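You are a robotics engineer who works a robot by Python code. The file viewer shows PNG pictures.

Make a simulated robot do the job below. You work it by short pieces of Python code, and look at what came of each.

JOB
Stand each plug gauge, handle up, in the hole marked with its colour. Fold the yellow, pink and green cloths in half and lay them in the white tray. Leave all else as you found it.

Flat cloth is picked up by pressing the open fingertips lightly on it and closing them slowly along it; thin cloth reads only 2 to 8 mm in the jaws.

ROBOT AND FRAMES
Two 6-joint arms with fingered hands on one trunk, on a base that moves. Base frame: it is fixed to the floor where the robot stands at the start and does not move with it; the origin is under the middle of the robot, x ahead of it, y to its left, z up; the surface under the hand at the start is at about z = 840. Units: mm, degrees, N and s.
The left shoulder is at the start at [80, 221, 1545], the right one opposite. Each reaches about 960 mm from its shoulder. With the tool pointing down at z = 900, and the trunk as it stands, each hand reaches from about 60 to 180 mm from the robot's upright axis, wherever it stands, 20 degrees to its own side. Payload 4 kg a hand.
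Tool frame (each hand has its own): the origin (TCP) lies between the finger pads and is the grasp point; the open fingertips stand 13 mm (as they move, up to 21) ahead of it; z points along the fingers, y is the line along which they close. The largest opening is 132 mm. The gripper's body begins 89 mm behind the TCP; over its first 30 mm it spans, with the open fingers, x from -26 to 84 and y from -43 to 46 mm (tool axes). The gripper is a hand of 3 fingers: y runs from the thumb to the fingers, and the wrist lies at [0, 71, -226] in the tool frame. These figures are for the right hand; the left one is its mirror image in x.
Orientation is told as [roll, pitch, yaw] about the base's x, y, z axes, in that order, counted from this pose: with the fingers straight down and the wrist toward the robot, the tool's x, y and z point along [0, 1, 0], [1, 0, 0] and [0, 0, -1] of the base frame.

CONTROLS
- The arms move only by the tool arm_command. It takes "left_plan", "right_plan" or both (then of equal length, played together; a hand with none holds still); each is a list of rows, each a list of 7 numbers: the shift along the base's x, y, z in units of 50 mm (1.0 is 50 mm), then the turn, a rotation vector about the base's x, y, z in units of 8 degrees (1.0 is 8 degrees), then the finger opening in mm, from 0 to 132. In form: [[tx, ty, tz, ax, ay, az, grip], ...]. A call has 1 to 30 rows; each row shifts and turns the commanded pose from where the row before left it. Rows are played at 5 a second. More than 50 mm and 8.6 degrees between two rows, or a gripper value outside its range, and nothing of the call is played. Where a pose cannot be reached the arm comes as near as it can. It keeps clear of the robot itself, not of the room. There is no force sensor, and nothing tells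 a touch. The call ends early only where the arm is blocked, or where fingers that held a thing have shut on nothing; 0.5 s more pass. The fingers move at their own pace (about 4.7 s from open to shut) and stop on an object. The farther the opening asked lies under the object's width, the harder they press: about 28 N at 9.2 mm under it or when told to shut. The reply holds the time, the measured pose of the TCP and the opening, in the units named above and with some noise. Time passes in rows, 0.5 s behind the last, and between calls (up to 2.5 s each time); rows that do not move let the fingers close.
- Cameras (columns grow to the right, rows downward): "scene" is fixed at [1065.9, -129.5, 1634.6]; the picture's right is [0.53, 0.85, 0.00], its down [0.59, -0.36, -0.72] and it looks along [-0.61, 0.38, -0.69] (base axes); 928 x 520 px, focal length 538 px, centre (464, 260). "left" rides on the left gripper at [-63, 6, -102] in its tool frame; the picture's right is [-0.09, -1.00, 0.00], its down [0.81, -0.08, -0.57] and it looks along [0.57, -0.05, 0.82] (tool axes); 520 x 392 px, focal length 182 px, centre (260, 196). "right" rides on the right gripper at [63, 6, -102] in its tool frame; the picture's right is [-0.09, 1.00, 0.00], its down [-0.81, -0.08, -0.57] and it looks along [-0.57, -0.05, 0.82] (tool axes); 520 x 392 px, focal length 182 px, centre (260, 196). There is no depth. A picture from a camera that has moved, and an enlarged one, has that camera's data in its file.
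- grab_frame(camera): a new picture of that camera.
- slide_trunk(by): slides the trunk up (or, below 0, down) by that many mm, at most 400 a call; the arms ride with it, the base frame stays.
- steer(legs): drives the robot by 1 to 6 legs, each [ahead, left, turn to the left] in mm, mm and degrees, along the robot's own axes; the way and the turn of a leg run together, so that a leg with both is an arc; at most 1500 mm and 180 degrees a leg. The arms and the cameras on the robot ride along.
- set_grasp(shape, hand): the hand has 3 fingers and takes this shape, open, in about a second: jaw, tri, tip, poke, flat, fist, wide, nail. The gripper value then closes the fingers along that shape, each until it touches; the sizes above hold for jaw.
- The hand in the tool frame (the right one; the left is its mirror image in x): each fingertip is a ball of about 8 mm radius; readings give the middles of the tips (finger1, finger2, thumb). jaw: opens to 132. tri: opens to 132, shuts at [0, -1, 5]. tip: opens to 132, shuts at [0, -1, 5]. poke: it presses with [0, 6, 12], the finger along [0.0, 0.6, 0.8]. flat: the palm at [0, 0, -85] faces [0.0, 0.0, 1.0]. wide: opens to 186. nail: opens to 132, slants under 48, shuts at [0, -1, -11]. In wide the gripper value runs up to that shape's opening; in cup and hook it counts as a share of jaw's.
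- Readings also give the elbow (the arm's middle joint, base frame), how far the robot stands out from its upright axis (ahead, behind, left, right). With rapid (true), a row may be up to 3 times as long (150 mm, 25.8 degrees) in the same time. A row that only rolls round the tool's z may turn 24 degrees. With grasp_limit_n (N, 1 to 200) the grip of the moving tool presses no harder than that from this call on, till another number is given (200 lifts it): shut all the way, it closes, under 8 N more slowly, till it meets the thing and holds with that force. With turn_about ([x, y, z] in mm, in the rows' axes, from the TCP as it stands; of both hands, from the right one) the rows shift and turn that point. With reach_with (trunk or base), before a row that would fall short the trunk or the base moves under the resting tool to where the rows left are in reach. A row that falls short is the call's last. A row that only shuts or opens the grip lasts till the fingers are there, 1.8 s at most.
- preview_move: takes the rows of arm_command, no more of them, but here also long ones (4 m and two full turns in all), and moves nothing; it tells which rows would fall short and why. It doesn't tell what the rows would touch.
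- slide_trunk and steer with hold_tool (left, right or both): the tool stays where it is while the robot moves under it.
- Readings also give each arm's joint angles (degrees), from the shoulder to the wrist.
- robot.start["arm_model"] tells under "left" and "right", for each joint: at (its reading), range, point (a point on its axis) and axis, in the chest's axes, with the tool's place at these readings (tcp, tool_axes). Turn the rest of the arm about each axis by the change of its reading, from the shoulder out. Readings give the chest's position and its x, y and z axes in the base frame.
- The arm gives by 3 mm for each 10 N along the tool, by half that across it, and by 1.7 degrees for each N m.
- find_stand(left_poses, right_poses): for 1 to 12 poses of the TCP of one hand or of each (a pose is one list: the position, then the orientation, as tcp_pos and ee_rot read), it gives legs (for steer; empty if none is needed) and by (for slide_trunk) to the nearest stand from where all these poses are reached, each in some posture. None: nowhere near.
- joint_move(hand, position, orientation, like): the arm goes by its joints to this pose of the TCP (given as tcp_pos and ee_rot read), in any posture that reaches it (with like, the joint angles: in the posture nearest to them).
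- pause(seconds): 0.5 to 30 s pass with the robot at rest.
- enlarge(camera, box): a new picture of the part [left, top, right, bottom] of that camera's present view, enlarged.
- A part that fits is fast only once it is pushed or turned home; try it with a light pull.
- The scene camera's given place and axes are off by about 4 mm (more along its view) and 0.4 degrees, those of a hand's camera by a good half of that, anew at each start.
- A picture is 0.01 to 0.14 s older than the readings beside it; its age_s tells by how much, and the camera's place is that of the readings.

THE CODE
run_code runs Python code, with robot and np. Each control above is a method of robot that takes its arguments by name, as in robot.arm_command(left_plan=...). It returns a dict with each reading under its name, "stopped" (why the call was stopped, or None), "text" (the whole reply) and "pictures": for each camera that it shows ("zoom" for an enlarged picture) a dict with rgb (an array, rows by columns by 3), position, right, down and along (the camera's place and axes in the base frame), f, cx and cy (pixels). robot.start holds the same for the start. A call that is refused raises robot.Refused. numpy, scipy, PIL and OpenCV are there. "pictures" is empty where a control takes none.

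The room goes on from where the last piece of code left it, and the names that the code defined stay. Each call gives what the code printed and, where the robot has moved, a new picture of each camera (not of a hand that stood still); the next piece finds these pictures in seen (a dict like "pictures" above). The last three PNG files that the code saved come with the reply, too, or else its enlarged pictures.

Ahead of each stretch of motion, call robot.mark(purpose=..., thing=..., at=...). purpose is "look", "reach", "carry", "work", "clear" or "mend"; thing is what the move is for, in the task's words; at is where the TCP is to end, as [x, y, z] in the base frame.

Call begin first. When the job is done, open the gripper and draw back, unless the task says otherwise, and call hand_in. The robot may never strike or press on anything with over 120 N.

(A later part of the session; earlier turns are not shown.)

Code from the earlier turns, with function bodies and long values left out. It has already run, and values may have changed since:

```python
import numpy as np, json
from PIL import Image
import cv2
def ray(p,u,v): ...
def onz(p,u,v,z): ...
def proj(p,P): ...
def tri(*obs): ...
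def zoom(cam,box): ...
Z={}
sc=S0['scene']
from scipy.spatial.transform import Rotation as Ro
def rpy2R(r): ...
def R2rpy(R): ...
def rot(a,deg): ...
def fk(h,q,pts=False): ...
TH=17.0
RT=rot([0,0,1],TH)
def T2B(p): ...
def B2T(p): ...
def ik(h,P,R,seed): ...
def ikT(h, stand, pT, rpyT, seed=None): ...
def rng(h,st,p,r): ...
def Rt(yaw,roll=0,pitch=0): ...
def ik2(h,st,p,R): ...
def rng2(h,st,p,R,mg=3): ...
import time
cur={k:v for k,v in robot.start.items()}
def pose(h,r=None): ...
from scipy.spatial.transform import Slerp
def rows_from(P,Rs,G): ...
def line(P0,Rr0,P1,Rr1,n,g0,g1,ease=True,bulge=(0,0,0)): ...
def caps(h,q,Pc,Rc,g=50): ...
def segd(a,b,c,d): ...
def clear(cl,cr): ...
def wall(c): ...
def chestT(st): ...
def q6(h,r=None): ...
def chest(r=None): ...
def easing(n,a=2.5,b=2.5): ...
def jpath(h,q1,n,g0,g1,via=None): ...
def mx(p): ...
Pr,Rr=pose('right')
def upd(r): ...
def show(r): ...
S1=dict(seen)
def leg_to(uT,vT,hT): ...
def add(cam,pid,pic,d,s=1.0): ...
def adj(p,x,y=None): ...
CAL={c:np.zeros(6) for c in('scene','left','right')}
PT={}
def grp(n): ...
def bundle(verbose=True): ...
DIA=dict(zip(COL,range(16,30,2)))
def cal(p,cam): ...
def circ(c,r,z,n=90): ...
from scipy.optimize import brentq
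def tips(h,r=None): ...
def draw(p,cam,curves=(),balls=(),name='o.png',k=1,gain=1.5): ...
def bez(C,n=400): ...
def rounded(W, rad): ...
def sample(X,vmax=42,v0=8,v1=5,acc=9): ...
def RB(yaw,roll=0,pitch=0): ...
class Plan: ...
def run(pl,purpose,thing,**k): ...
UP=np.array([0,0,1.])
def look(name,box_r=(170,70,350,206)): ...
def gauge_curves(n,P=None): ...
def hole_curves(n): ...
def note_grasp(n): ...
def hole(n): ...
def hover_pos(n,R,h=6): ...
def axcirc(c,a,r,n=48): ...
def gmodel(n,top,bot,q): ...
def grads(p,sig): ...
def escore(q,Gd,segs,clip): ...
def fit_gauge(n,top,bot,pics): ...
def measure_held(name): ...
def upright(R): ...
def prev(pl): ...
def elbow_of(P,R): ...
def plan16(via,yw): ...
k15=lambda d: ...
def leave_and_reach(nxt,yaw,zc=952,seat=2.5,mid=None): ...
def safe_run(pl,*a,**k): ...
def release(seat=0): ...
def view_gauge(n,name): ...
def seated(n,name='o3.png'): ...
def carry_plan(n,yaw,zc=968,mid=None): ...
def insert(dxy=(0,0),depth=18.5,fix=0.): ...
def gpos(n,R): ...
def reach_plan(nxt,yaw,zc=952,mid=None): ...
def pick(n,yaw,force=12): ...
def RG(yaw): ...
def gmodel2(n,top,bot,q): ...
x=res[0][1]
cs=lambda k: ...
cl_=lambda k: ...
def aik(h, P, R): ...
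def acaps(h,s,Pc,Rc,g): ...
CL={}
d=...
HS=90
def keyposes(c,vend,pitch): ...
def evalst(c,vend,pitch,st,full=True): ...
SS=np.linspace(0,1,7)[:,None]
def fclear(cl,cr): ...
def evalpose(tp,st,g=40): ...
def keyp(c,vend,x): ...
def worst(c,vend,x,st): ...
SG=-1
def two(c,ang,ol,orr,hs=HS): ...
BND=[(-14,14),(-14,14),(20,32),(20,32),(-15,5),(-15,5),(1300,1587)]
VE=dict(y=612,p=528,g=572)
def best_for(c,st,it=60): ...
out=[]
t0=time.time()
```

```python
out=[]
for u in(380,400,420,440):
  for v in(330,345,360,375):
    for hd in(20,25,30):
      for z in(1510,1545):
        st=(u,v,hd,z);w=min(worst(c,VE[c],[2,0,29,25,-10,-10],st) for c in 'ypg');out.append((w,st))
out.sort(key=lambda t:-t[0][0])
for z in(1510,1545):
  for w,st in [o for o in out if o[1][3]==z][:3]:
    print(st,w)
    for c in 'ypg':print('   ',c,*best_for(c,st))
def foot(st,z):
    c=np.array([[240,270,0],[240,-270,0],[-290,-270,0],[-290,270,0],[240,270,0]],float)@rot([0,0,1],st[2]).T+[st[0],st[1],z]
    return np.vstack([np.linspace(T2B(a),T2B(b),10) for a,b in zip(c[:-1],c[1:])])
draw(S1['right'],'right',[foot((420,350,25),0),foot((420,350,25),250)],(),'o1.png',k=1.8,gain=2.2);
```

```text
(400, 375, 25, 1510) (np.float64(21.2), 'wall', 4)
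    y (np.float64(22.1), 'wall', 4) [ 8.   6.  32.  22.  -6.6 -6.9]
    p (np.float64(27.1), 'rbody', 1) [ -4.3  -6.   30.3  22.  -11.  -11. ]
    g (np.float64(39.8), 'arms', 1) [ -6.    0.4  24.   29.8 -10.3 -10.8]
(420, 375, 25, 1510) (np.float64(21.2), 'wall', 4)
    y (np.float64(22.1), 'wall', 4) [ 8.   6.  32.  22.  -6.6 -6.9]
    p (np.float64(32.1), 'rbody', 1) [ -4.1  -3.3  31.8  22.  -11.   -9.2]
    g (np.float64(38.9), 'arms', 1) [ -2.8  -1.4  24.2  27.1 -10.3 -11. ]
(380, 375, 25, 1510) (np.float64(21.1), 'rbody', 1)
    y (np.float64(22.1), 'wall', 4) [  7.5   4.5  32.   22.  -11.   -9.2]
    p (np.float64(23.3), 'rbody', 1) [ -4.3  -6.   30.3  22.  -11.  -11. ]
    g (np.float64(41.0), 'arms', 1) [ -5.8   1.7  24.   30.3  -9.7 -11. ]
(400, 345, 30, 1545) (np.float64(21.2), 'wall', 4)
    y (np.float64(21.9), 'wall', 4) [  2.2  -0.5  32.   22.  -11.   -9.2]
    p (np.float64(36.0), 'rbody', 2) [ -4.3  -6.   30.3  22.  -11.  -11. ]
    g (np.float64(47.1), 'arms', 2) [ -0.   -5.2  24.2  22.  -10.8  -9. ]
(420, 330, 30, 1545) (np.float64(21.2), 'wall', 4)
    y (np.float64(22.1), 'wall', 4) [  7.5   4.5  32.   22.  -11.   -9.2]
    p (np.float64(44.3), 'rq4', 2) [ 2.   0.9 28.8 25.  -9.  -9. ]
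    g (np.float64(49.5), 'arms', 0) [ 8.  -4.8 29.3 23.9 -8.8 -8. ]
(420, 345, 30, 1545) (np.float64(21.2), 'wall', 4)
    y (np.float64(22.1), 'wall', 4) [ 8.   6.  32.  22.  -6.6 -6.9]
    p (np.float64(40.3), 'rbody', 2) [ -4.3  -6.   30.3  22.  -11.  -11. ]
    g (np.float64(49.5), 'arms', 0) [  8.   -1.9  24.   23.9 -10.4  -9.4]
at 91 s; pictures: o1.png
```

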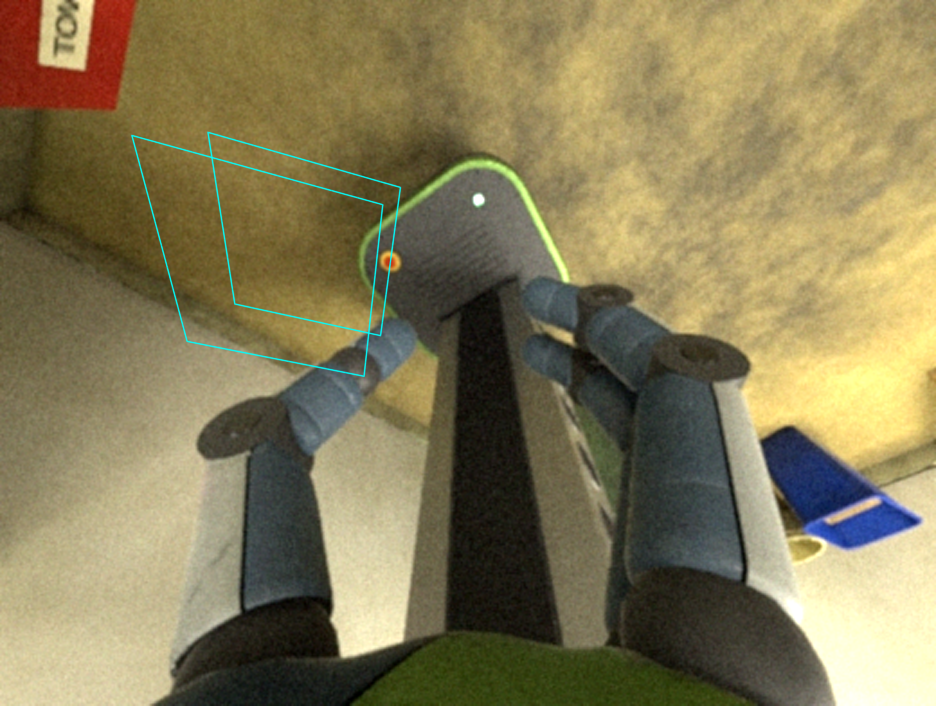

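```python
ST=(400,345,30,1545)
def topview(p,cam,z,box,s=2):
    q=cal(p,cam);u0,u1,v0,v1=box;U,V=np.meshgrid(np.arange(u1,u0,-1/s),np.arange(v1,v0,-1/s),indexing='ij')
    X=np.stack([U,V,np.full_like(U,z)],-1)@RT.T;pp=(proj(q,X)-.5).astype(np.float32)
    return cv2.remap(p['rgb'],pp[...,0],pp[...,1],cv2.INTER_LINEAR),U[:,0],V[0]
def cmask(im,c):
    a=im.astype(float)+1;r_,g_,b_=a[...,0],a[...,1],a[...,2]
    m={'y':(b_<.45*g_)&(r_>g_),'p':(r_>1.3*g_)&(b_>.85*g_),'g':(g_>1.25*r_)&(g_>1.3*b_)}[c].astype(np.uint8)
    m=cv2.morphologyEx(m,cv2.MORPH_OPEN,np.ones((3,3),np.uint8));n,l,stt,_=cv2.connectedComponentsWithStats(m)
    return l==1+np.argmax(stt[1:,4]) if n>1 else m>0
Z['all']=zoom('scene',[480,140,840,440])
im,U,V=topview(Z['all'],'scene',845,(470,1135,150,780),1)
MID={}
for c in 'ypg':
    m=cmask(im,c)
    for du in(-110,-90,-45,0,45,90,110):
        i=np.argmin(abs(U-(CL[c][0][0]+du)));vv=V[m[i]]
        if len(vv): print(c,du,vv.min(),vv.max(),(vv.min()+vv.max())/2)
    j=np.argmin(abs(V-CL[c][0][1]));uu=U[m[:,j]];print(c,'u',uu.min(),uu.max(),(uu.min()+uu.max())/2)
Image.fromarray(np.clip(im*1.6,0,255).astype(np.uint8)).save('o1.png')
def TT(p,R): return T2B(p),RT@R
class Duo:
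    def __init__(s,gl,gr):
        s.pl={'left':Plan('left',gl),'right':Plan('right',gr)}
    def add(s,h,P,R,g): p=s.pl[h];p.P.append(np.array(P,float));p.R.append(R);p.G.append(float(g))
    def go(s,W,R,g=None,rad=40,rs=(0,1),gs=(0,1),n=None,**k):
        X={h:rounded([s.pl[h].P[-1],*W[h]],rad[h] if isinstance(rad,dict) else rad) for h in W};ln=lambda x:np.r_[0,np.cumsum(np.linalg.norm(np.diff(x,axis=0),axis=1))]
        _,c=sample(X[max(X,key=lambda h:ln(X[h])[-1])],**k)
        for h in W:
            p=s.pl[h];l=ln(X[h]);sl=Slerp([0,1],Ro.from_matrix([p.R[-1],R[h]]));g0=p.G[-1];g1=g0 if g is None else g
            for t in c[1:]: s.add(h,[np.interp(t*l[-1],l,X[h][:,i]) for i in range(3)],sl(np.clip((t-rs[0])/(rs[1]-rs[0]),0,1)).as_matrix(),g0+(g1-g0)*np.clip((t-gs[0])/(gs[1]-gs[0]),0,1))
        return s
    def plans(s): return {h+'_plan':p.rows() for h,p in s.pl.items()}
    def check(s,st=None):
        if st is None:
            Pc,Rc=chest();c=B2T(Pc);st=(c[0]-3.5,c[1]-4,np.degrees(np.arctan2(Rc[1,0],Rc[0,0]))-TH,c[2])
        w={}
        for i in range(len(s.pl['left'].P)):
            m=evalpose({h:(B2T(p.P[i]),RT.T@p.R[i]) for h,p in s.pl.items()},st)
            for k,v in m.items():
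                if k not in w or v<w[k][0]: w[k]=(round(float(v)),i)
        return dict(n=i,steps=[np.round(mx(p.rows()),1) for p in s.pl.values()],**{k:v for k,v in w.items() if v[0]<45})
    def prev(s): return [l for l in robot.preview_move(**s.plans())['text'].split('\n') if 'fingertips' not in l]
    def run(s,purpose,thing,**k):
        t=s.prev();assert t[0].startswith('every'),t
        robot.mark(purpose=purpose,thing=thing,at=[round(float(x),1) for x in s.pl['right'].P[-1]])
        r=upd(robot.arm_command(**s.plans(),**k));print(purpose,thing,'t',r['time_s'],'stop',r['stopped'],'chest',r['chest position'])
        for h,p in s.pl.items():
            P,R=pose(h);print(' ',h,'T',B2T(P),'err',B2T(P-p.P[-1]),np.round(np.degrees(Ro.from_matrix(R@p.R[-1].T).as_rotvec()),1),'w',r[h+'_gripper_width'],r[h+'_fingertips'])
        for l in r['text'].split('\n'):
            if any(x in l for x in('reach','block','nothing','short','early')):print('  !',l)
        return r
x,y,hd=cur['robot x, y, heading'];Rnow=rot([0,0,1],hd);Rfin=rot([0,0,1],ST[2]);hov={'left':([540,600,945],Rt(90)),'right':([720,594,945],Rt(-92))}
pre={h:(Rnow@Rfin.T@(np.array(p)-[ST[0],ST[1],0])+[x,y,0],Rnow@Rfin.T@R) for h,(p,R) in hov.items()}
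d=Duo(60,28);Pr=pose('right')[0]
d.go({'left':[pre['left'][0]],'right':[np.r_[Pr[:2],962],pre['right'][0]]},{h:pre[h][1] for h in pre},g=50,rad=[(24,60)],rs=(.1,1),gs=(.15,.8),v0=10)
print(d.check(),d.prev());print(np.array([B2T(p) for p in d.pl['right'].P]))
```

```text
y -110 497.0 739.0 618.0
y -90 495.0 740.0 617.5
y -45 491.0 736.0 613.5
y 0 487.0 733.0 610.0
y 45 485.0 729.0 607.0
y 90 486.0 723.0 604.5
y 110 484.0 728.0 606.0
y u 511.0 753.0 632.0
p -110 376.0 453.0 414.5
p -90 372.0 450.0 411.0
p -45 360.0 452.0 406.0
p 0 360.0 454.0 407.0
p 45 372.0 449.0 410.5
p 90 360.0 452.0 406.0
p 110 359.0 453.0 406.0
Traceback (most recent call last):
  File "code57", line 19, in <module>
    j=np.argmin(abs(V-CL[c][0][1]));uu=U[m[:,j]];print(c,'u',uu.min(),uu.max(),(uu.min()+uu.max())/2)
                                                             ~~~~~~^^
ValueError: zero-size array to reduction operation minimum which has no identity
at 91 s; pictures: 230_zoom.png
```

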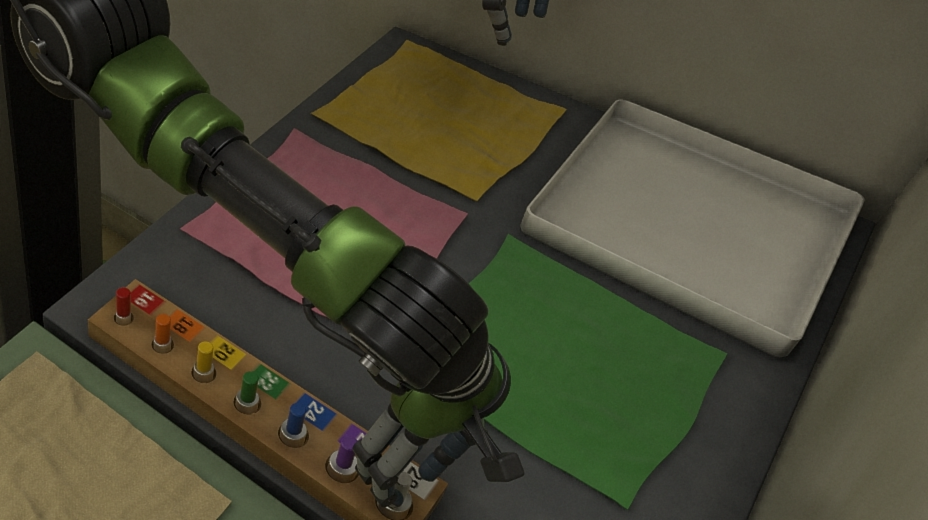

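```python
class Duo:
    def __init__(s,gl,gr):
        s.pl={'left':Plan('left',gl),'right':Plan('right',gr)}
    def add(s,h,P,R,g): p=s.pl[h];p.P.append(np.array(P,float));p.R.append(R);p.G.append(float(g))
    def go(s,W,R,g=None,rad=40,rs=(0,1),gs=(0,1),n=None,**k):
        X={h:rounded([s.pl[h].P[-1],*W[h]],rad[h] if isinstance(rad,dict) else rad) for h in W};ln=lambda x:np.r_[0,np.cumsum(np.linalg.norm(np.diff(x,axis=0),axis=1))]
        _,c=sample(X[max(X,key=lambda h:ln(X[h])[-1])],**k)
        for h in W:
            p=s.pl[h];l=ln(X[h]);sl=Slerp([0,1],Ro.from_matrix([p.R[-1],R[h]]));g0=p.G[-1];g1=g0 if g is None else g
            for t in c[1:]: s.add(h,[np.interp(t*l[-1],l,X[h][:,i]) for i in range(3)],sl(np.clip((t-rs[0])/(rs[1]-rs[0]),0,1)).as_matrix(),g0+(g1-g0)*np.clip((t-gs[0])/(gs[1]-gs[0]),0,1))
        return s
    def plans(s): return {h+'_plan':p.rows() for h,p in s.pl.items()}
    def check(s,st=None):
        if st is None:
            Pc,Rc=chest();c=B2T(Pc);st=(c[0]-3.5,c[1]-4,np.degrees(np.arctan2(Rc[1,0],Rc[0,0]))-TH,c[2])
        w={}
        for i in range(len(s.pl['left'].P)):
            m=evalpose({h:(B2T(p.P[i]),RT.T@p.R[i]) for h,p in s.pl.items()},st)
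            for k,v in m.items():
                if k not in w or v<w[k][0]: w[k]=(round(float(v)),i)
        return dict(n=i,steps=[np.round(mx(p.rows()),1) for p in s.pl.values()],**{k:v for k,v in w.items() if v[0]<45})
    def prev(s): return [l for l in robot.preview_move(**s.plans())['text'].split('\n') if 'fingertips' not in l]
    def run(s,purpose,thing,**k):
        t=s.prev();assert t[0].startswith('every'),t
        robot.mark(purpose=purpose,thing=thing,at=[round(float(x),1) for x in s.pl['right'].P[-1]])
        r=upd(robot.arm_command(**s.plans(),**k));print(purpose,thing,'t',r['time_s'],'stop',r['stopped'],'chest',r['chest position'])
        for h,p in s.pl.items():
            P,R=pose(h);print(' ',h,'T',B2T(P),'err',B2T(P-p.P[-1]),np.round(np.degrees(Ro.from_matrix(R@p.R[-1].T).as_rotvec()),1),'w',r[h+'_gripper_width'],r[h+'_fingertips'])
        for l in r['text'].split('\n'):
            if any(x in l for x in('reach','block','nothing','short','early')):print('  !',l)
        return r
x,y,hd=cur['robot x, y, heading'];Rnow=rot([0,0,1],hd);Rfin=rot([0,0,1],ST[2]);hov={'left':([540,604,940],Rt(90)),'right':([720,594,940],Rt(-92))}
pre={h:(Rnow@Rfin.T@(np.array(p)-[ST[0],ST[1],0])+[x,y,0],Rnow@Rfin.T@R) for h,(p,R) in hov.items()}
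d=Duo(60,28);Pr=pose('right')[0]
d.go({'left':[pre['left'][0]],'right':[np.r_[Pr[:2],962],pre['right'][0]]},{h:pre[h][1] for h in pre},g=50,rad=[(24,60)],rs=(.1,1),gs=(.15,.8),v0=10)
print(d.check(),d.prev());print(np.c_[np.array([B2T(p) for p in d.pl['right'].P]),np.array([B2T(p) for p in d.pl['left'].P])])
```

```text
{'n': 14, 'steps': [array([27.2,  4. ]), array([41.8,  0.9])], 'lj6': (8, 8), 'lbody': (26, 9), 'wall': (40, 0)} ['every row is in reach']
[[ 884.    43.7  909.4  692.3  610.8 1018.9]
 [ 884.    43.7  919.3  687.7  606.6 1017. ]
 [ 884.    43.7  938.3  678.9  598.8 1013.4]
 [ 872.6   58.1  956.2  665.9  587.2 1008.2]
 [ 849.9   86.9  958.8  648.8  571.9 1001.2]
 [ 824.1  119.7  956.4  629.3  554.5  993.3]
 [ 798.3  152.4  953.9  609.9  537.2  985.4]
 [ 772.5  185.2  951.5  590.4  519.8  977.5]
 [ 746.7  218.   949.1  571.   502.5  969.6]
 [ 720.8  250.7  946.7  551.5  485.1  961.7]
 [ 695.6  282.7  944.3  532.5  468.1  953.9]
 [ 676.   307.7  942.4  517.7  454.9  947.9]
 [ 661.8  325.6  941.1  507.   445.4  943.6]
 [ 653.2  336.6  940.3  500.6  439.6  940.9]
 [ 650.2  340.5  940.   498.2  437.5  940. ]]
at 91 s; pictures: scene
```

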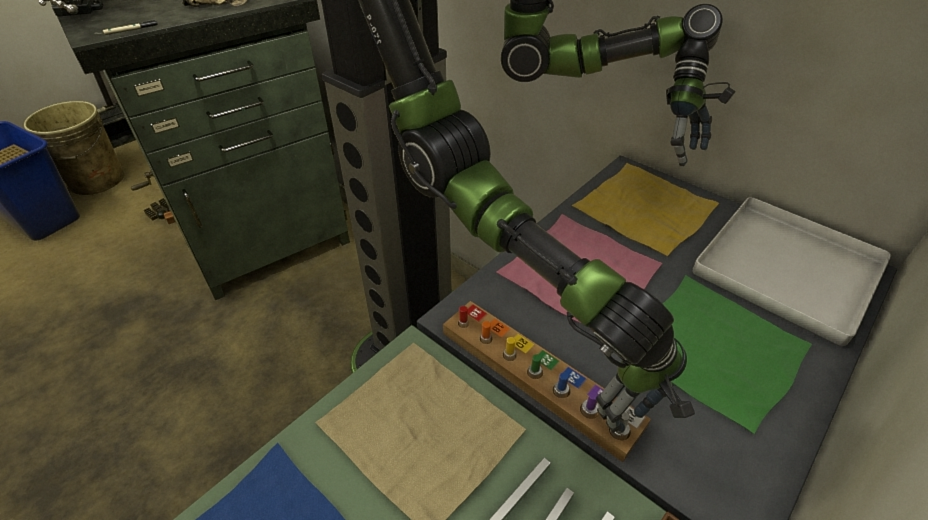

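```python
d.run('reach','yellow cloth')
seated('white')
lg=leg_to(*ST[:3]);print(lg)
robot.mark(purpose='reach',thing='yellow cloth',at=[float(x) for x in T2B(hov['right'][0])])
r=upd(robot.steer(legs=[lg]));show(r);print(B2T([*r['robot x, y, heading'][:2],0]));print([l for l in r['text'].split('\n') if not l.startswith(('left_','right_'))])
```

```text
reach yellow cloth t 95.4 stop None chest [159.8, 342.1, 1545.1]
  left T [497.4 437.2 940.7] err [-0.8 -0.4  0.7] [ 0.1 -0.   0.3] w 50.1 [[-11.6, 33.3, 4.9], [11.4, 33.1, 5.2], [-0.4, -33.3, 3.9]]
  right T [649.7 340.2 939.9] err [-0.5 -0.2 -0.1] [-0.2  0.1  0.3] w 49.5 [[12.2, 32.1, 5.1], [-12.0, 32.7, 5.4], [-0.5, -33.7, 3.6]]
[164.30488170953652, 22.53197021888253, 29.4]
t 97.8 stopped None
left T [539.2 601.  940.4] rot [0.0, 0.0, 107.1] w 50.1 [[-11.6, 33.3, 4.9], [11.4, 33.1, 5.2], [-0.4, -33.3, 3.9]] [-1.4, -27.9, 0.0, 119.4, 36.7, -108.8, 68.5]
right T [719.5 591.2 939.5] rot [-0.1, -0.3, -74.9] w 49.5 [[12.2, 32.1, 5.1], [-12.0, 32.7, 5.4], [-0.5, -33.7, 3.6]] [-37.7, -4.0, 0.0, 99.9, 15.3, -58.9, 155.8]
[279.1, 444.0, 46.8] [284.3, 448.1, 1545.1]
[396.7 343.    0. ]
['time_s: 97.8', 'trunk travel left (down, up): [-798.0, 42.0]', 'robot x, y, heading: [279.1, 444.0, 46.8]', 'stands out: [480.0, 290.0, 300.0, 320.0]', 'chest position: [284.3, 448.1, 1545.1]', 'chest axes: [[0.6853, 0.7282, -0.0019], [-0.7282, 0.6853, -0.0006], [0.0008, 0.0018, 1.0]]']
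at 98 s; pictures: scene, right, left, o3.png
```

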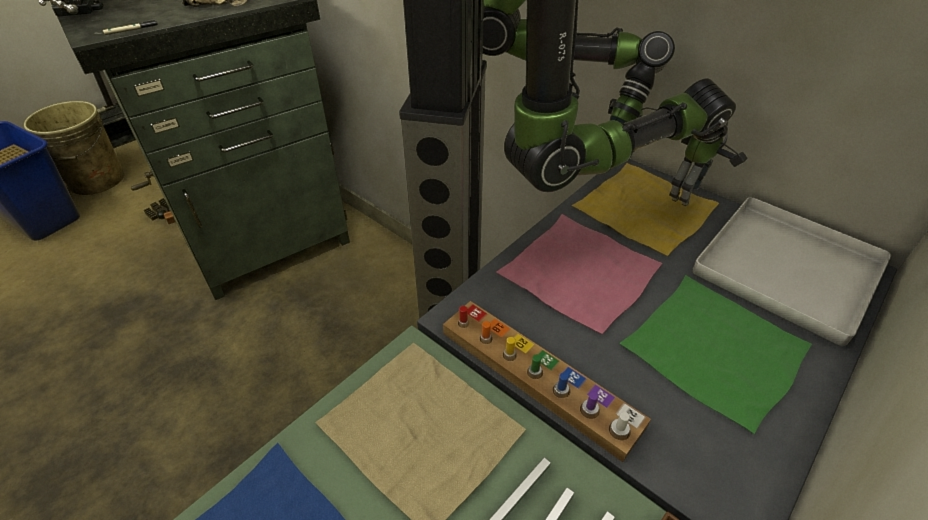

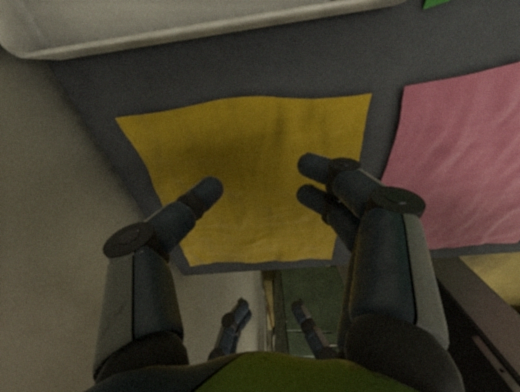

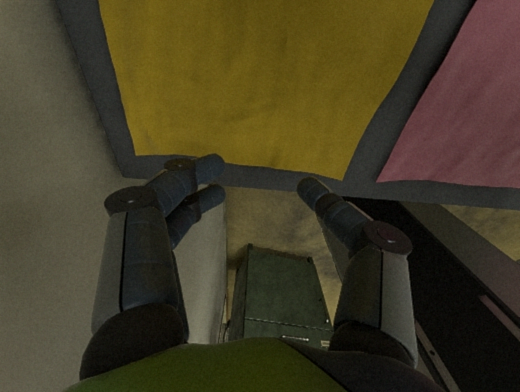

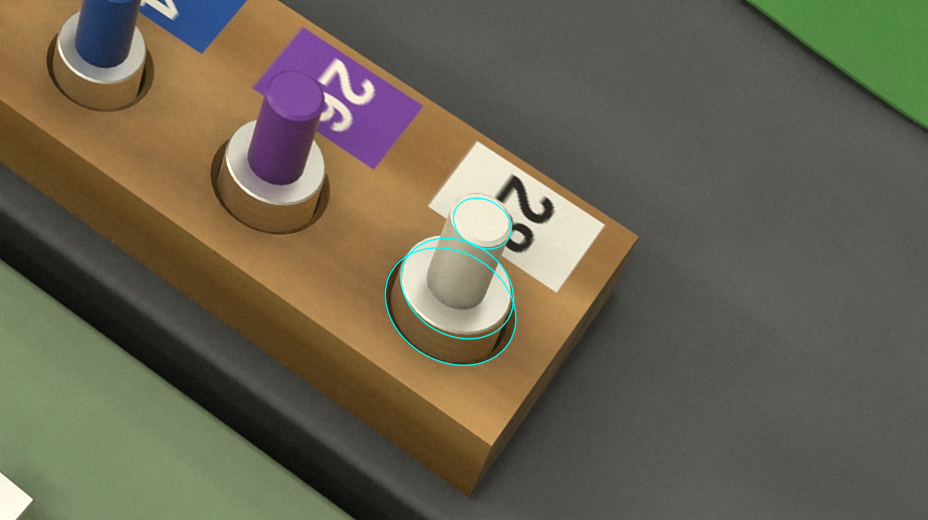

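```python
Z['all']=zoom('scene',[480,140,840,440])
im,U,V=topview(Z['all'],'scene',845,(470,1135,150,780),1)
for c in 'pg':
    m=cmask(im,c);out=[]
    for du in(-115,-90,-45,0,45,90,115):
        i=np.argmin(abs(U-(CL[c][0][0]+du)));vv=V[m[i]]
        if len(vv): out.append((du,vv.min(),vv.max(),(vv.min()+vv.max())/2))
    j=np.argmin(abs(V-CL[c][0][1]));uu=U[m[:,j]];print(c,np.array(out),'u',uu.min(),uu.max(),(uu.min()+uu.max())/2)
Image.fromarray(np.clip(im*1.6,0,255).astype(np.uint8)).save('o1.png')
ims=[]
for h in('left','right'):
    i2,U2,V2=topview(seen[h],h,845,(470,800,440,780),2);ims.append(i2);m=cmask(i2,'y')
    for u in(520,540,580,680,720,740):
        vv=V2[m[np.argmin(abs(U2-u))]]
        if len(vv):print(h,u,vv.min(),vv.max(),(vv.min()+vv.max())/2)
Image.fromarray(np.clip(np.hstack(ims)*1.8,0,255).astype(np.uint8)).save('o2.png')
Z['yr']=zoom('right',[100,60,420,200]);Z['yl']=zoom('left',[100,110,420,230])
draw(Z['yr'],'right',[circ(PT[k],2,PT[k][2]) for k in('y1','y2','y3','y4','p2')],(),'o3.png',k=2);
```

```text
p [[-115.   201.   453.   327. ]
 [ -90.   202.   450.   326. ]
 [ -45.   202.   451.   326.5]
 [   0.   197.   455.   326. ]
 [  45.   198.   450.   324. ]
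 [  90.   200.   452.   326. ]
 [ 115.   202.   453.   327.5]] u 507.0 763.0 635.0
g [[-115.   204.   453.   328.5]
 [ -90.   203.   450.   326.5]
 [ -45.   195.   447.   321. ]
 [   0.   189.   443.   316. ]
 [  45.   187.   439.   313. ]
 [  90.   189.   436.   312.5]
 [ 115.   188.   436.   312. ]] u 804.0 1057.0 930.5
left 520 495.5 740.0 617.75
left 540 494.5 739.5 617.0
left 580 490.0 736.5 613.25
right 520 497.5 739.0 618.25
right 540 496.5 736.0 616.25
right 580 501.5 729.5 615.5
right 680 550.0 732.0 641.0
right 720 483.5 728.0 605.75
right 740 484.0 730.5 607.25
at 98 s; pictures: o1.png, o2.png, o3.png
```

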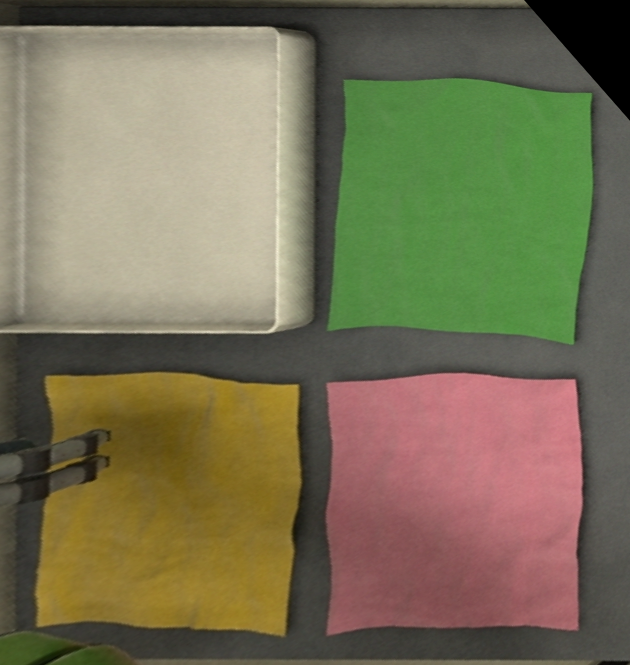

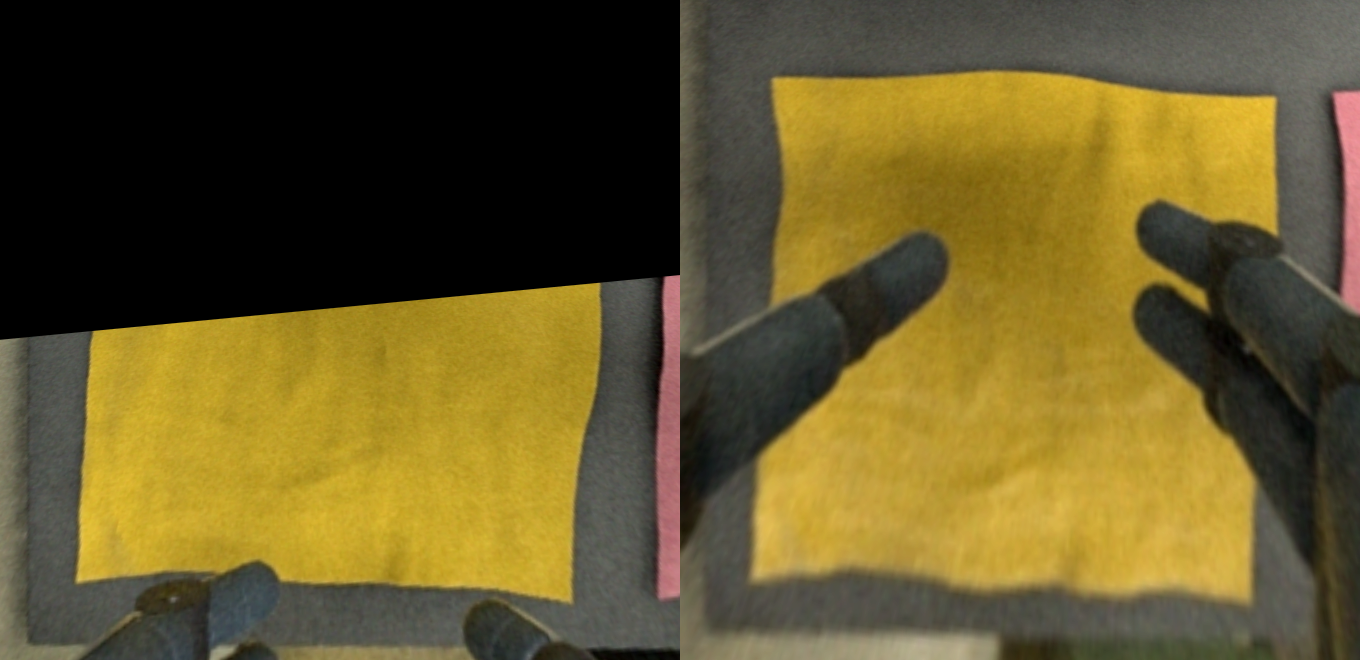

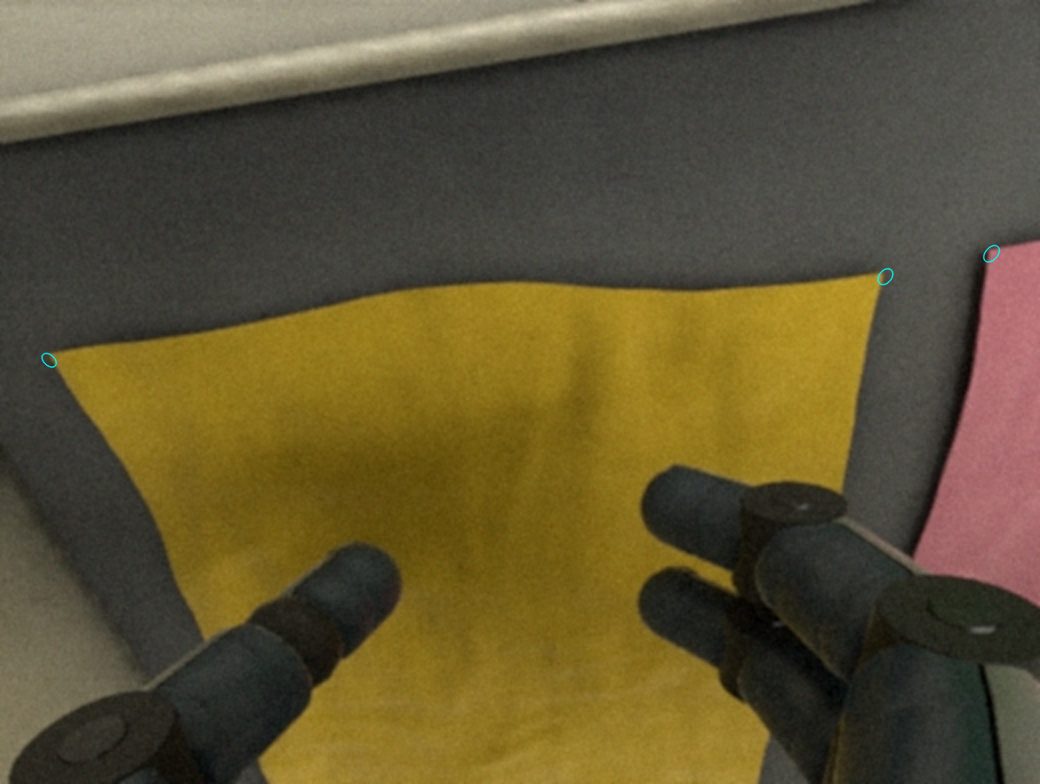

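```python
k2=lambda d:{n:(u/2,v/2) for n,(u,v) in d.items()}
add('right','c1',Z['yr'],k2(dict(y2=(54,353),y3=(881,273),p2=(986,250))),.8)
add('right','or1',Z['or1r'],k15(dict(y4=(261,520),p1=(449,489),orange=(376,389))),1.3)
add('right','w1',Z['w1r'],k15(dict(g1=(17,333),white=(373,395))),1.3)
add('right','gr1',Z['gr1r'],k15(dict(g4=(114,222),p3=(215,373),green=(379,394))),1.3)
add('scene',None,Z['gr3s'],dict(p3=(857,108)),1.2)
add('right','b1',Z['b1r'],k15(dict(p4=(301,447),blue=(399,390))),1.3)
add('right','w3',Z['w3r'],k15(dict(K4=(410,12),A28=(22,338),B28=(158,249))),1.3)
add('scene',None,Z['c'],dict(A28=(756,271),B28=(708,340)),1.2)
draw(Z['yl'],'left',[circ(PT[k],2,PT[k][2]) for k in('y1','y4','p1')],tips('left'),'o1.png',k=2,gain=2.2)
Z['tipR3']=zoom('scene',[610,150,764,236]);draw(Z['tipR3'],'scene',(),tips('right'),'o2.png',gain=2)
draw(Z['yr'],'right',(),tips('right'),'o3.png',k=2,gain=2.2);
```

```text
at 98 s; pictures: o1.png, o2.png, o3.png
```

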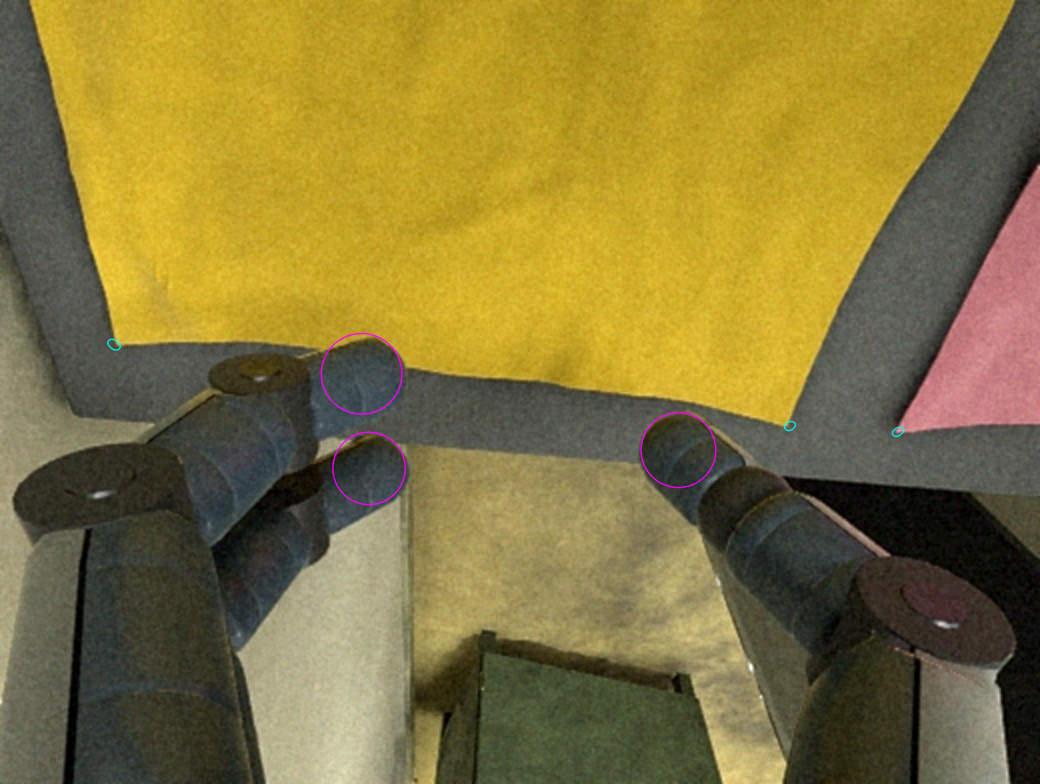

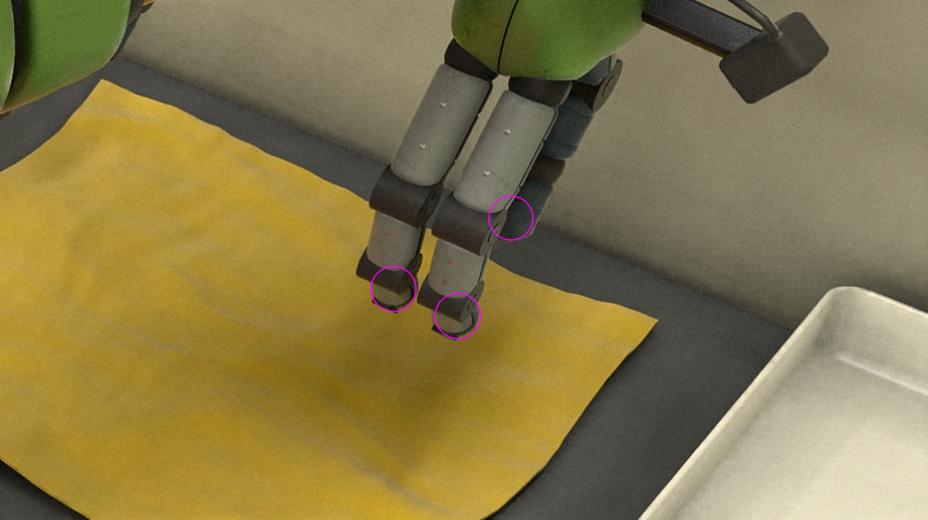

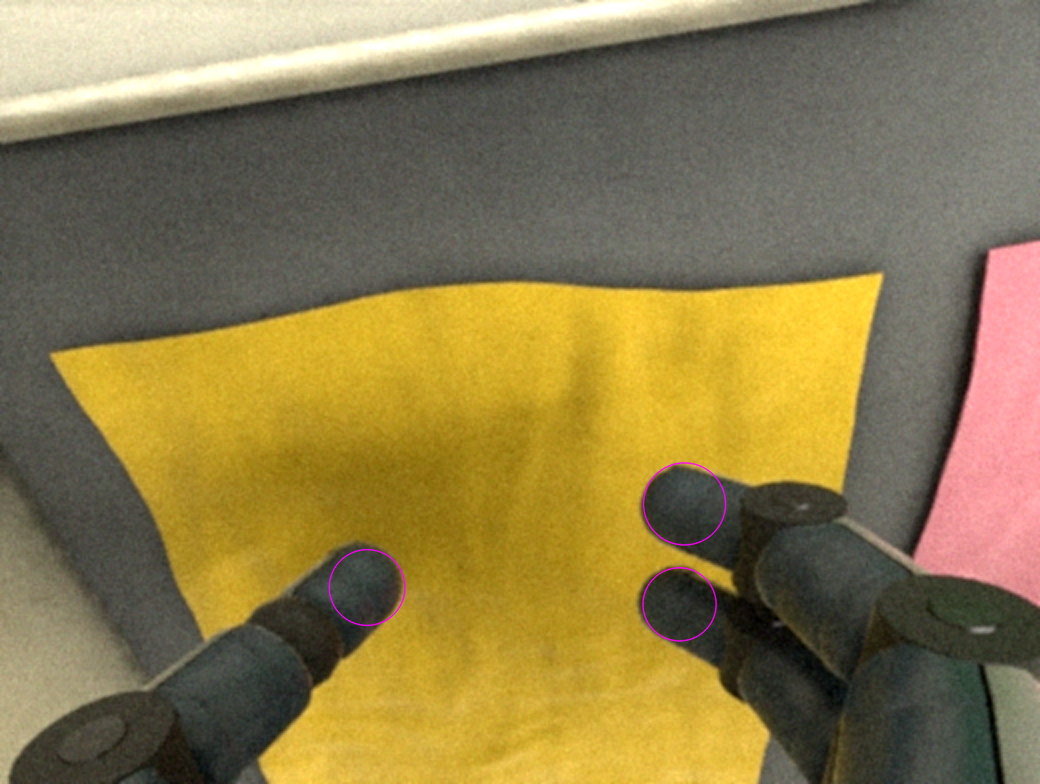

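```python
add('left','c1l',Z['yl'],k2(dict(y1=(117,345),y4=(788,427),p1=(899,433))),.8)
OLD={k:v.copy() for k,v in PT.items()};OLDCAL={k:v.copy() for k,v in CAL.items()}
bundle()
for n,k,vb in [('red','s1',270),('blue','s1',233),('purple','b',259),('green','b',335),('white','s2',411)]:
    p=cal(Z[k],'scene');print(n,brentq(lambda z:proj(p,circ(PT[n],DIA[n]/2-.3,z))[:,1].max()-vb,800,900))
```

```text
K1 [531.8  89.8 868.5] [0.5 0.5 1.4]
K2 [531.5  12.5 868.5] [0.6 0.5 1.4]
K3 [909.9  87.3 868.5] [0.7 0.8 1.4]
K4 [909.5  11.2 868.5] [0.7 0.7 1.4]
blue [543.1 173.  901. ] [0.5 0.6 1.4]
g1 [805.1 454.8 842.9] [0.6 0.7 1.5]
g4 [791.9 205.7 845.6] [0.6 0.7 1.5]
green [767.6 167.3 901. ] [0.6 0.6 1.4]
h16 [557.8  39.5 868.4] [0.5 0.5 1.4]
h18 [612.   38.8 868.5] [0.6 0.6 1.4]
h20 [666.   38.5 868.5] [0.6 0.6 1.4]
h22 [720.5  38.6 868.5] [0.7 0.7 1.4]
h24 [774.6  38.1 868.5] [0.7 0.7 1.4]
h26 [828.7  37.7 868.5] [0.7 0.7 1.4]
h28 [882.7  37.8 868.5] [0.7 0.7 1.4]
orange [558.2 466.5 901. ] [0.6 0.6 1.4]
p1 [501.2 451.8 845.6] [0.6 0.7 1.4]
p2 [753.3 453.5 844.2] [0.6 0.7 1.4]
p3 [756.6 204.2 845.4] [0.8 0.8 1.6]
p4 [505.1 202.6 844.1] [0.6 0.6 1.5]
purple [688.5 138.6 901. ] [0.6 0.6 1.4]
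red [496.3 107.1 901. ] [0.6 0.5 1.4]
white [786.9 390.9 901. ] [0.6 0.6 1.4]
y1 [509.1 743.1 844. ] [0.9 1.  1.6]
y2 [760.5 732.7 845.3] [1.  1.4 1.8]
y3 [751.2 482.4 844.7] [0.6 0.7 1.4]
y4 [499.4 494.6 844.6] [0.7 0.7 1.5]
yellow [871.9 169.2 901. ] [0.7 0.8 1.4]
{'scene': array([ 1.23, -1.32, -2.99,  0.05, -0.31,  0.13]), 'left': array([-1.13, -1.87, -1.72, -0.02,  0.04,  0.05]), 'right': array([-0.29, -1.62, -0.46,  0.06, -0.07, -0.14])} {'l0': array([-0.04, -0.01, -0.01, -0.  ,  0.01,  0.  ]), 'l1': array([-0.09, -0.02, -0.11, -0.04,  0.  , -0.04]), 'l2': array([ 0.1 ,  0.13,  0.27, -0.03,  0.03,  0.01]), 'r0': array([-0.35,  0.04,  0.21,  0.01,  0.07, -0.01]), 'r2': array([ 0.03, -0.07, -0.4 ,  0.02, -0.01, -0.01]), 'g1': array([ 0.02,  0.16, -0.05,  0.01, -0.  ,  0.04]), 'g2': array([-0.02,  0.23, -0.03,  0.02,  0.  ,  0.  ]), 'g3': array([ 0.1 , -0.01, -0.08, -0.01, -0.02, -0.02]), 'g4': array([ 0.15, -0.05, -0.15, -0.01, -0.02, -0.01]), 'b1': array([ 0.02, -0.08, -0.01, -0.01, -0.01,  0.  ]), 'c1': array([-0.25, -0.04,  0.42, -0.  ,  0.04,  0.  ]), 'c1l': array([ 0.07,  0.15, -0.17,  0.04, -0.02, -0.  ]), 'gr1': array([ 0.06, -0.13,  0.16, -0.  , -0.01, -0.02]), 'or1': array([ 0.14, -0.21, -0.06, -0.03, -0.03,  0.03]), 'w1': array([-0.04, -0.19, -0.09, -0.02,  0.01,  0.02]), 'w3': array([ 0.06,  0.04,  0.04,  0.01, -0.  ,  0.  ])} [900.99 868.5  844.66]
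rms 0.6397184356274941 [('r2', 'red', array([-0.3, -2.3])), ('l1', 'A16', array([2.6, 0.7])), ('l1', 'K2', array([ 0.5, -2.4])), ('r0', 'K2', array([-2.6,  1.1]))]
red 840.4382795965106
blue 842.3093039068461
purple 840.9588024535517
green 841.02319995585
white 841.4284430653112
at 98 s; pictures: none, as the robot has not moved
```

```python
ZP=855.0
PIN={'y':(np.array([633,612.,ZP]),-3.2),'p':(np.array([632,326.5,ZP]),0.),'g':(np.array([927,319.5,ZP]),-4.2)}
XO={'y':[2,0,32,25,-11,-9],'p':[0,0,29,25,-10,-9],'g':[0,-2,27,25,-10,-9]}
TILT=rot([1,0,0],-1.2)
def duo_pose(c,ctr,ang,s,hs=HS):
    yl,yr,rl,rr,pl_,pr_=XO[c];k=min(1,s*1.6)
    tp=two(ctr,ang,(yl,rl*s,pl_*k),(yr,rr*s,pr_*k),hs)
    return {h:(T2B(p),RT@R@TILT) for h,(p,R) in tp.items()}
tp=duo_pose('y',*PIN['y'],0)
for h in tp: print(h,[ (tp[h][0]+tp[h][1]@np.array(t))[2] for t in cur[h+'_fingertips']])
def chain(c,keys,g=0):
    d=Duo(g,g)
    for k in keys:
        tp=duo_pose(c,*k)
        for h in tp:d.add(h,*tp[h],g)
    return d
(u,v,_),a=PIN['y']
keys=[((u,v,ZP),a,0),((u,v,910),a,.1),((u,v,960),a,.25),((u+10,v,1005),a,.4),((u+100,v+25,1008),a*.6,.55),((u+200,v+60,1008),a*.3,.75),((957,712,1005),0,.95),((957,712,965),0,.95),((957,670,925),0,1),((957,612,876),0,1),((957,585,930),0,1),((900,500,990),0,.7)]
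d=chain('y',keys);print(d.check(),d.prev())
```

```text
left [np.float64(850.798457233089), np.float64(850.4943345440699), np.float64(850.4034727523323)]
right [np.float64(850.5733701925341), np.float64(850.2860014394216), np.float64(850.6950299894214)]
{'n': 12, 'steps': [array([129.9,   9.6]), array([130.8,   7.5])], 'lj6': (17, 0), 'lq4': (26, 4), 'rj7': (42, 3), 'rq4': (15, 10), 'wall': (27, 7)} ['every row is in reach']
at 98 s; pictures: scene
```

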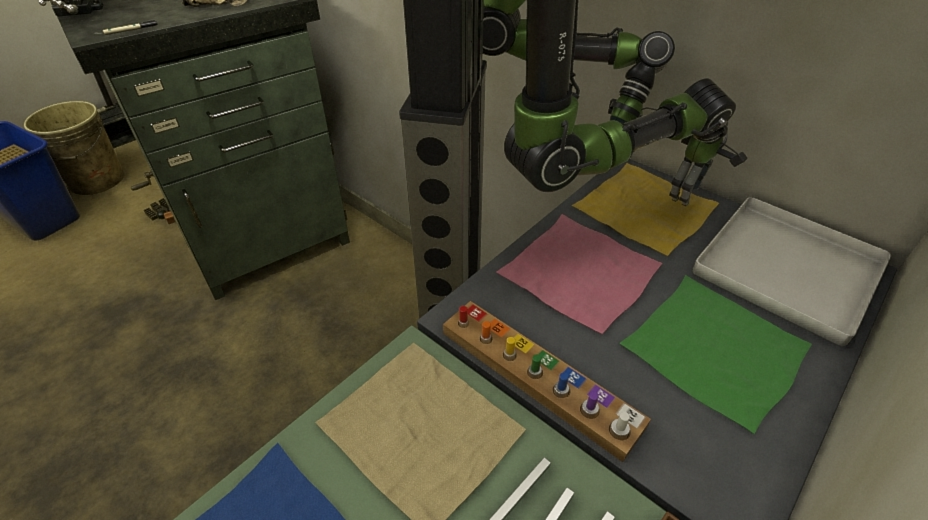

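```python
def descend(c,z,g=50,**k):
    ctr,a=PIN[c];tp=duo_pose(c,np.r_[ctr[:2],z],a,0)
    return Duo(g,g).go({h:[tp[h][0]] for h in tp},{h:tp[h][1] for h in tp},**k)
descend('y',861,vmax=25,v1=4).run('reach','yellow cloth')
descend('y',855,vmax=3,v0=3,v1=3).run('reach','yellow cloth')
def near(name,box=(150,110,370,276),balls=True):
    ims=[]
    for h in('left','right'):
        Z[name+h]=zoom(h,list(box));ims.append(draw(Z[name+h],h,(),tips(h) if balls else (),'tmp.png',gain=1.8))
    import os;os.remove('tmp.png');Image.fromarray(np.hstack(ims)).save('o2.png')
def scene_at(P,name,w=100,balls=(),gain=1.7):
    c=proj(cal(sc,'scene'),P);hh=w*.56;c=np.clip(c,[w,hh],[928-w,520-hh]);Z[name]=zoom('scene',[int(c[0]-w),int(c[1]-hh),int(c[0]+w),int(c[1]+hh)]);draw(Z[name],'scene',(),balls,'o1.png',gain=gain)
near('t1');scene_at(T2B([633,612,860]),'yt',w=85)
```

```text
reach yellow cloth t 99.6 stop None chest [283.5, 446.9, 1545.1]
  left T [542.4 616.6 861.3] err [-0.8 -0.5  0.3] [ 0.2  0.2 -0.1] w 50.1 [[-11.6, 33.3, 4.9], [11.4, 33.1, 5.2], [-0.4, -33.3, 3.9]]
  right T [722.1 606.7 861.2] err [-0.7 -0.3  0.2] [ 0.3 -0.   0.1] w 49.5 [[12.2, 32.1, 5.1], [-12.0, 32.7, 5.4], [-0.5, -33.7, 3.6]]
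reach yellow cloth t 100.8 stop None chest [283.4, 446.7, 1545.1]
  left T [543.5 616.8 855.1] err [ 0.3 -0.3  0.1] [-0.2 -0.4 -0.1] w 50.1 [[-11.6, 33.3, 4.9], [11.4, 33.1, 5.2], [-0.4, -33.3, 3.9]]
  right T [722.8 606.7 855.3] err [-0.1 -0.3  0.3] [-0.1  0.3  0.1] w 49.2 [[12.2, 32.1, 5.1], [-12.0, 32.7, 5.4], [-0.5, -33.7, 3.6]]
at 101 s; pictures: scene, right, left, o2.png, o1.png
```

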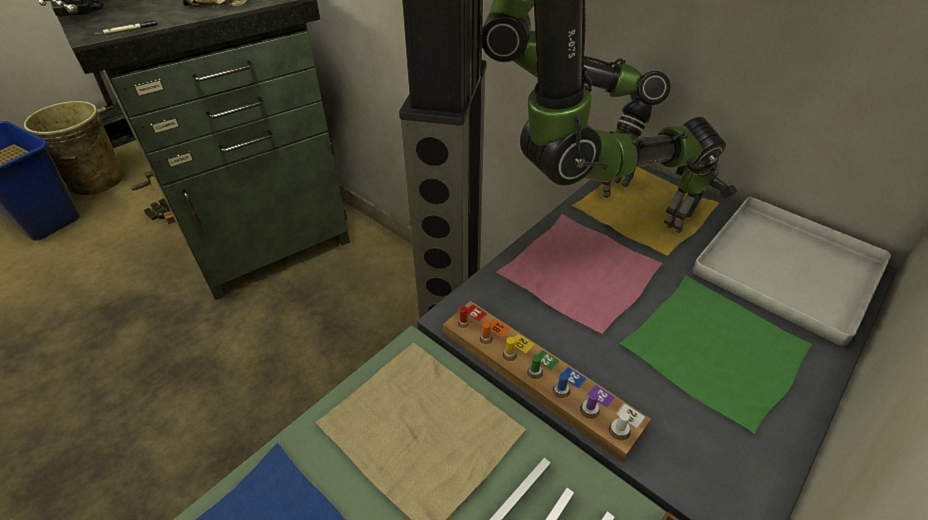

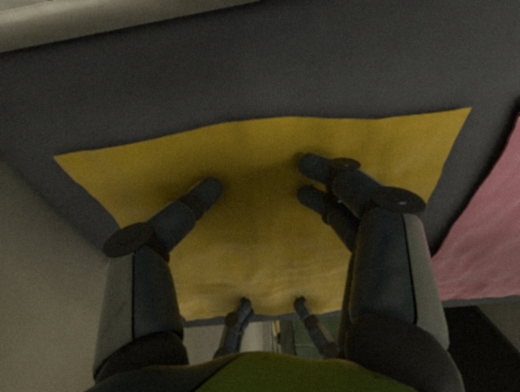

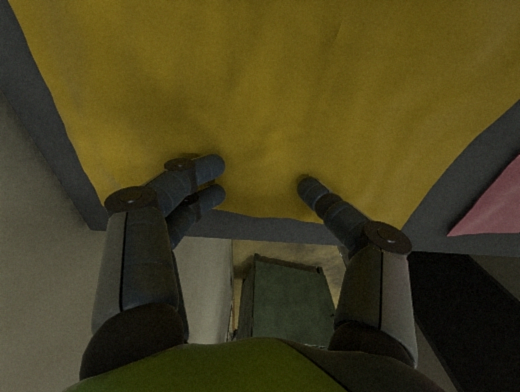

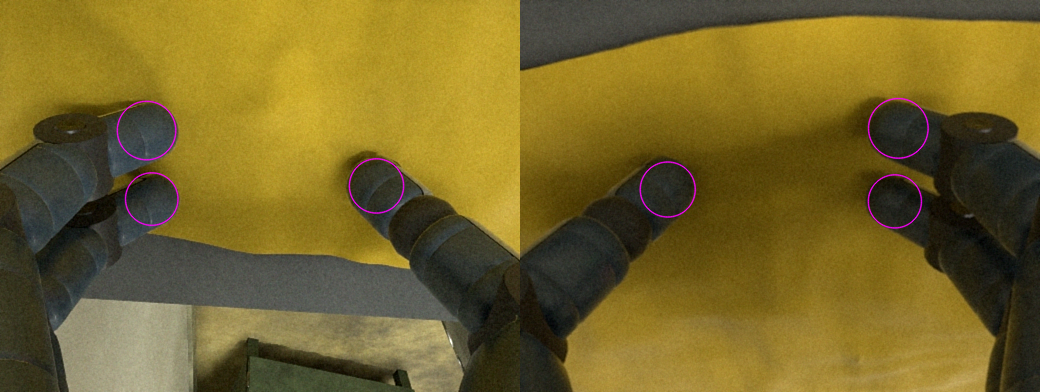

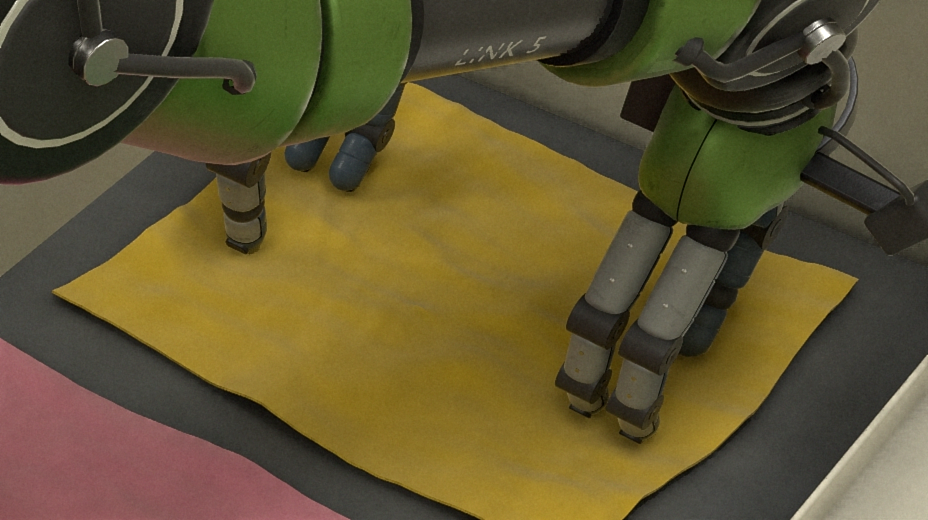

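```python
Z['s_l']=zoom('right',[225,275,325,345]);Image.fromarray(np.clip(cv2.resize(Z['s_l']['rgb'],None,fx=1.8,fy=1.8,interpolation=cv2.INTER_CUBIC)*2.,0,255).astype(np.uint8)).save('o3.png')
c=proj(cal(sc,'scene'),pose('right')[0]-UP*10);Z['s_r']=zoom('scene',[int(c[0]-40),int(c[1]-22),int(c[0]+40),int(c[1]+22)]);draw(Z['s_r'],'scene',(),tips('right'),'o1.png',gain=2)
Z['yr2']=zoom('right',[30,90,490,180]);draw(Z['yr2'],'right',[circ(PT[k],1,PT[k][2]) for k in('y2','y3')],(),'o2.png',k=2);
```

```text
at 101 s; pictures: o3.png, o1.png, o2.png
```

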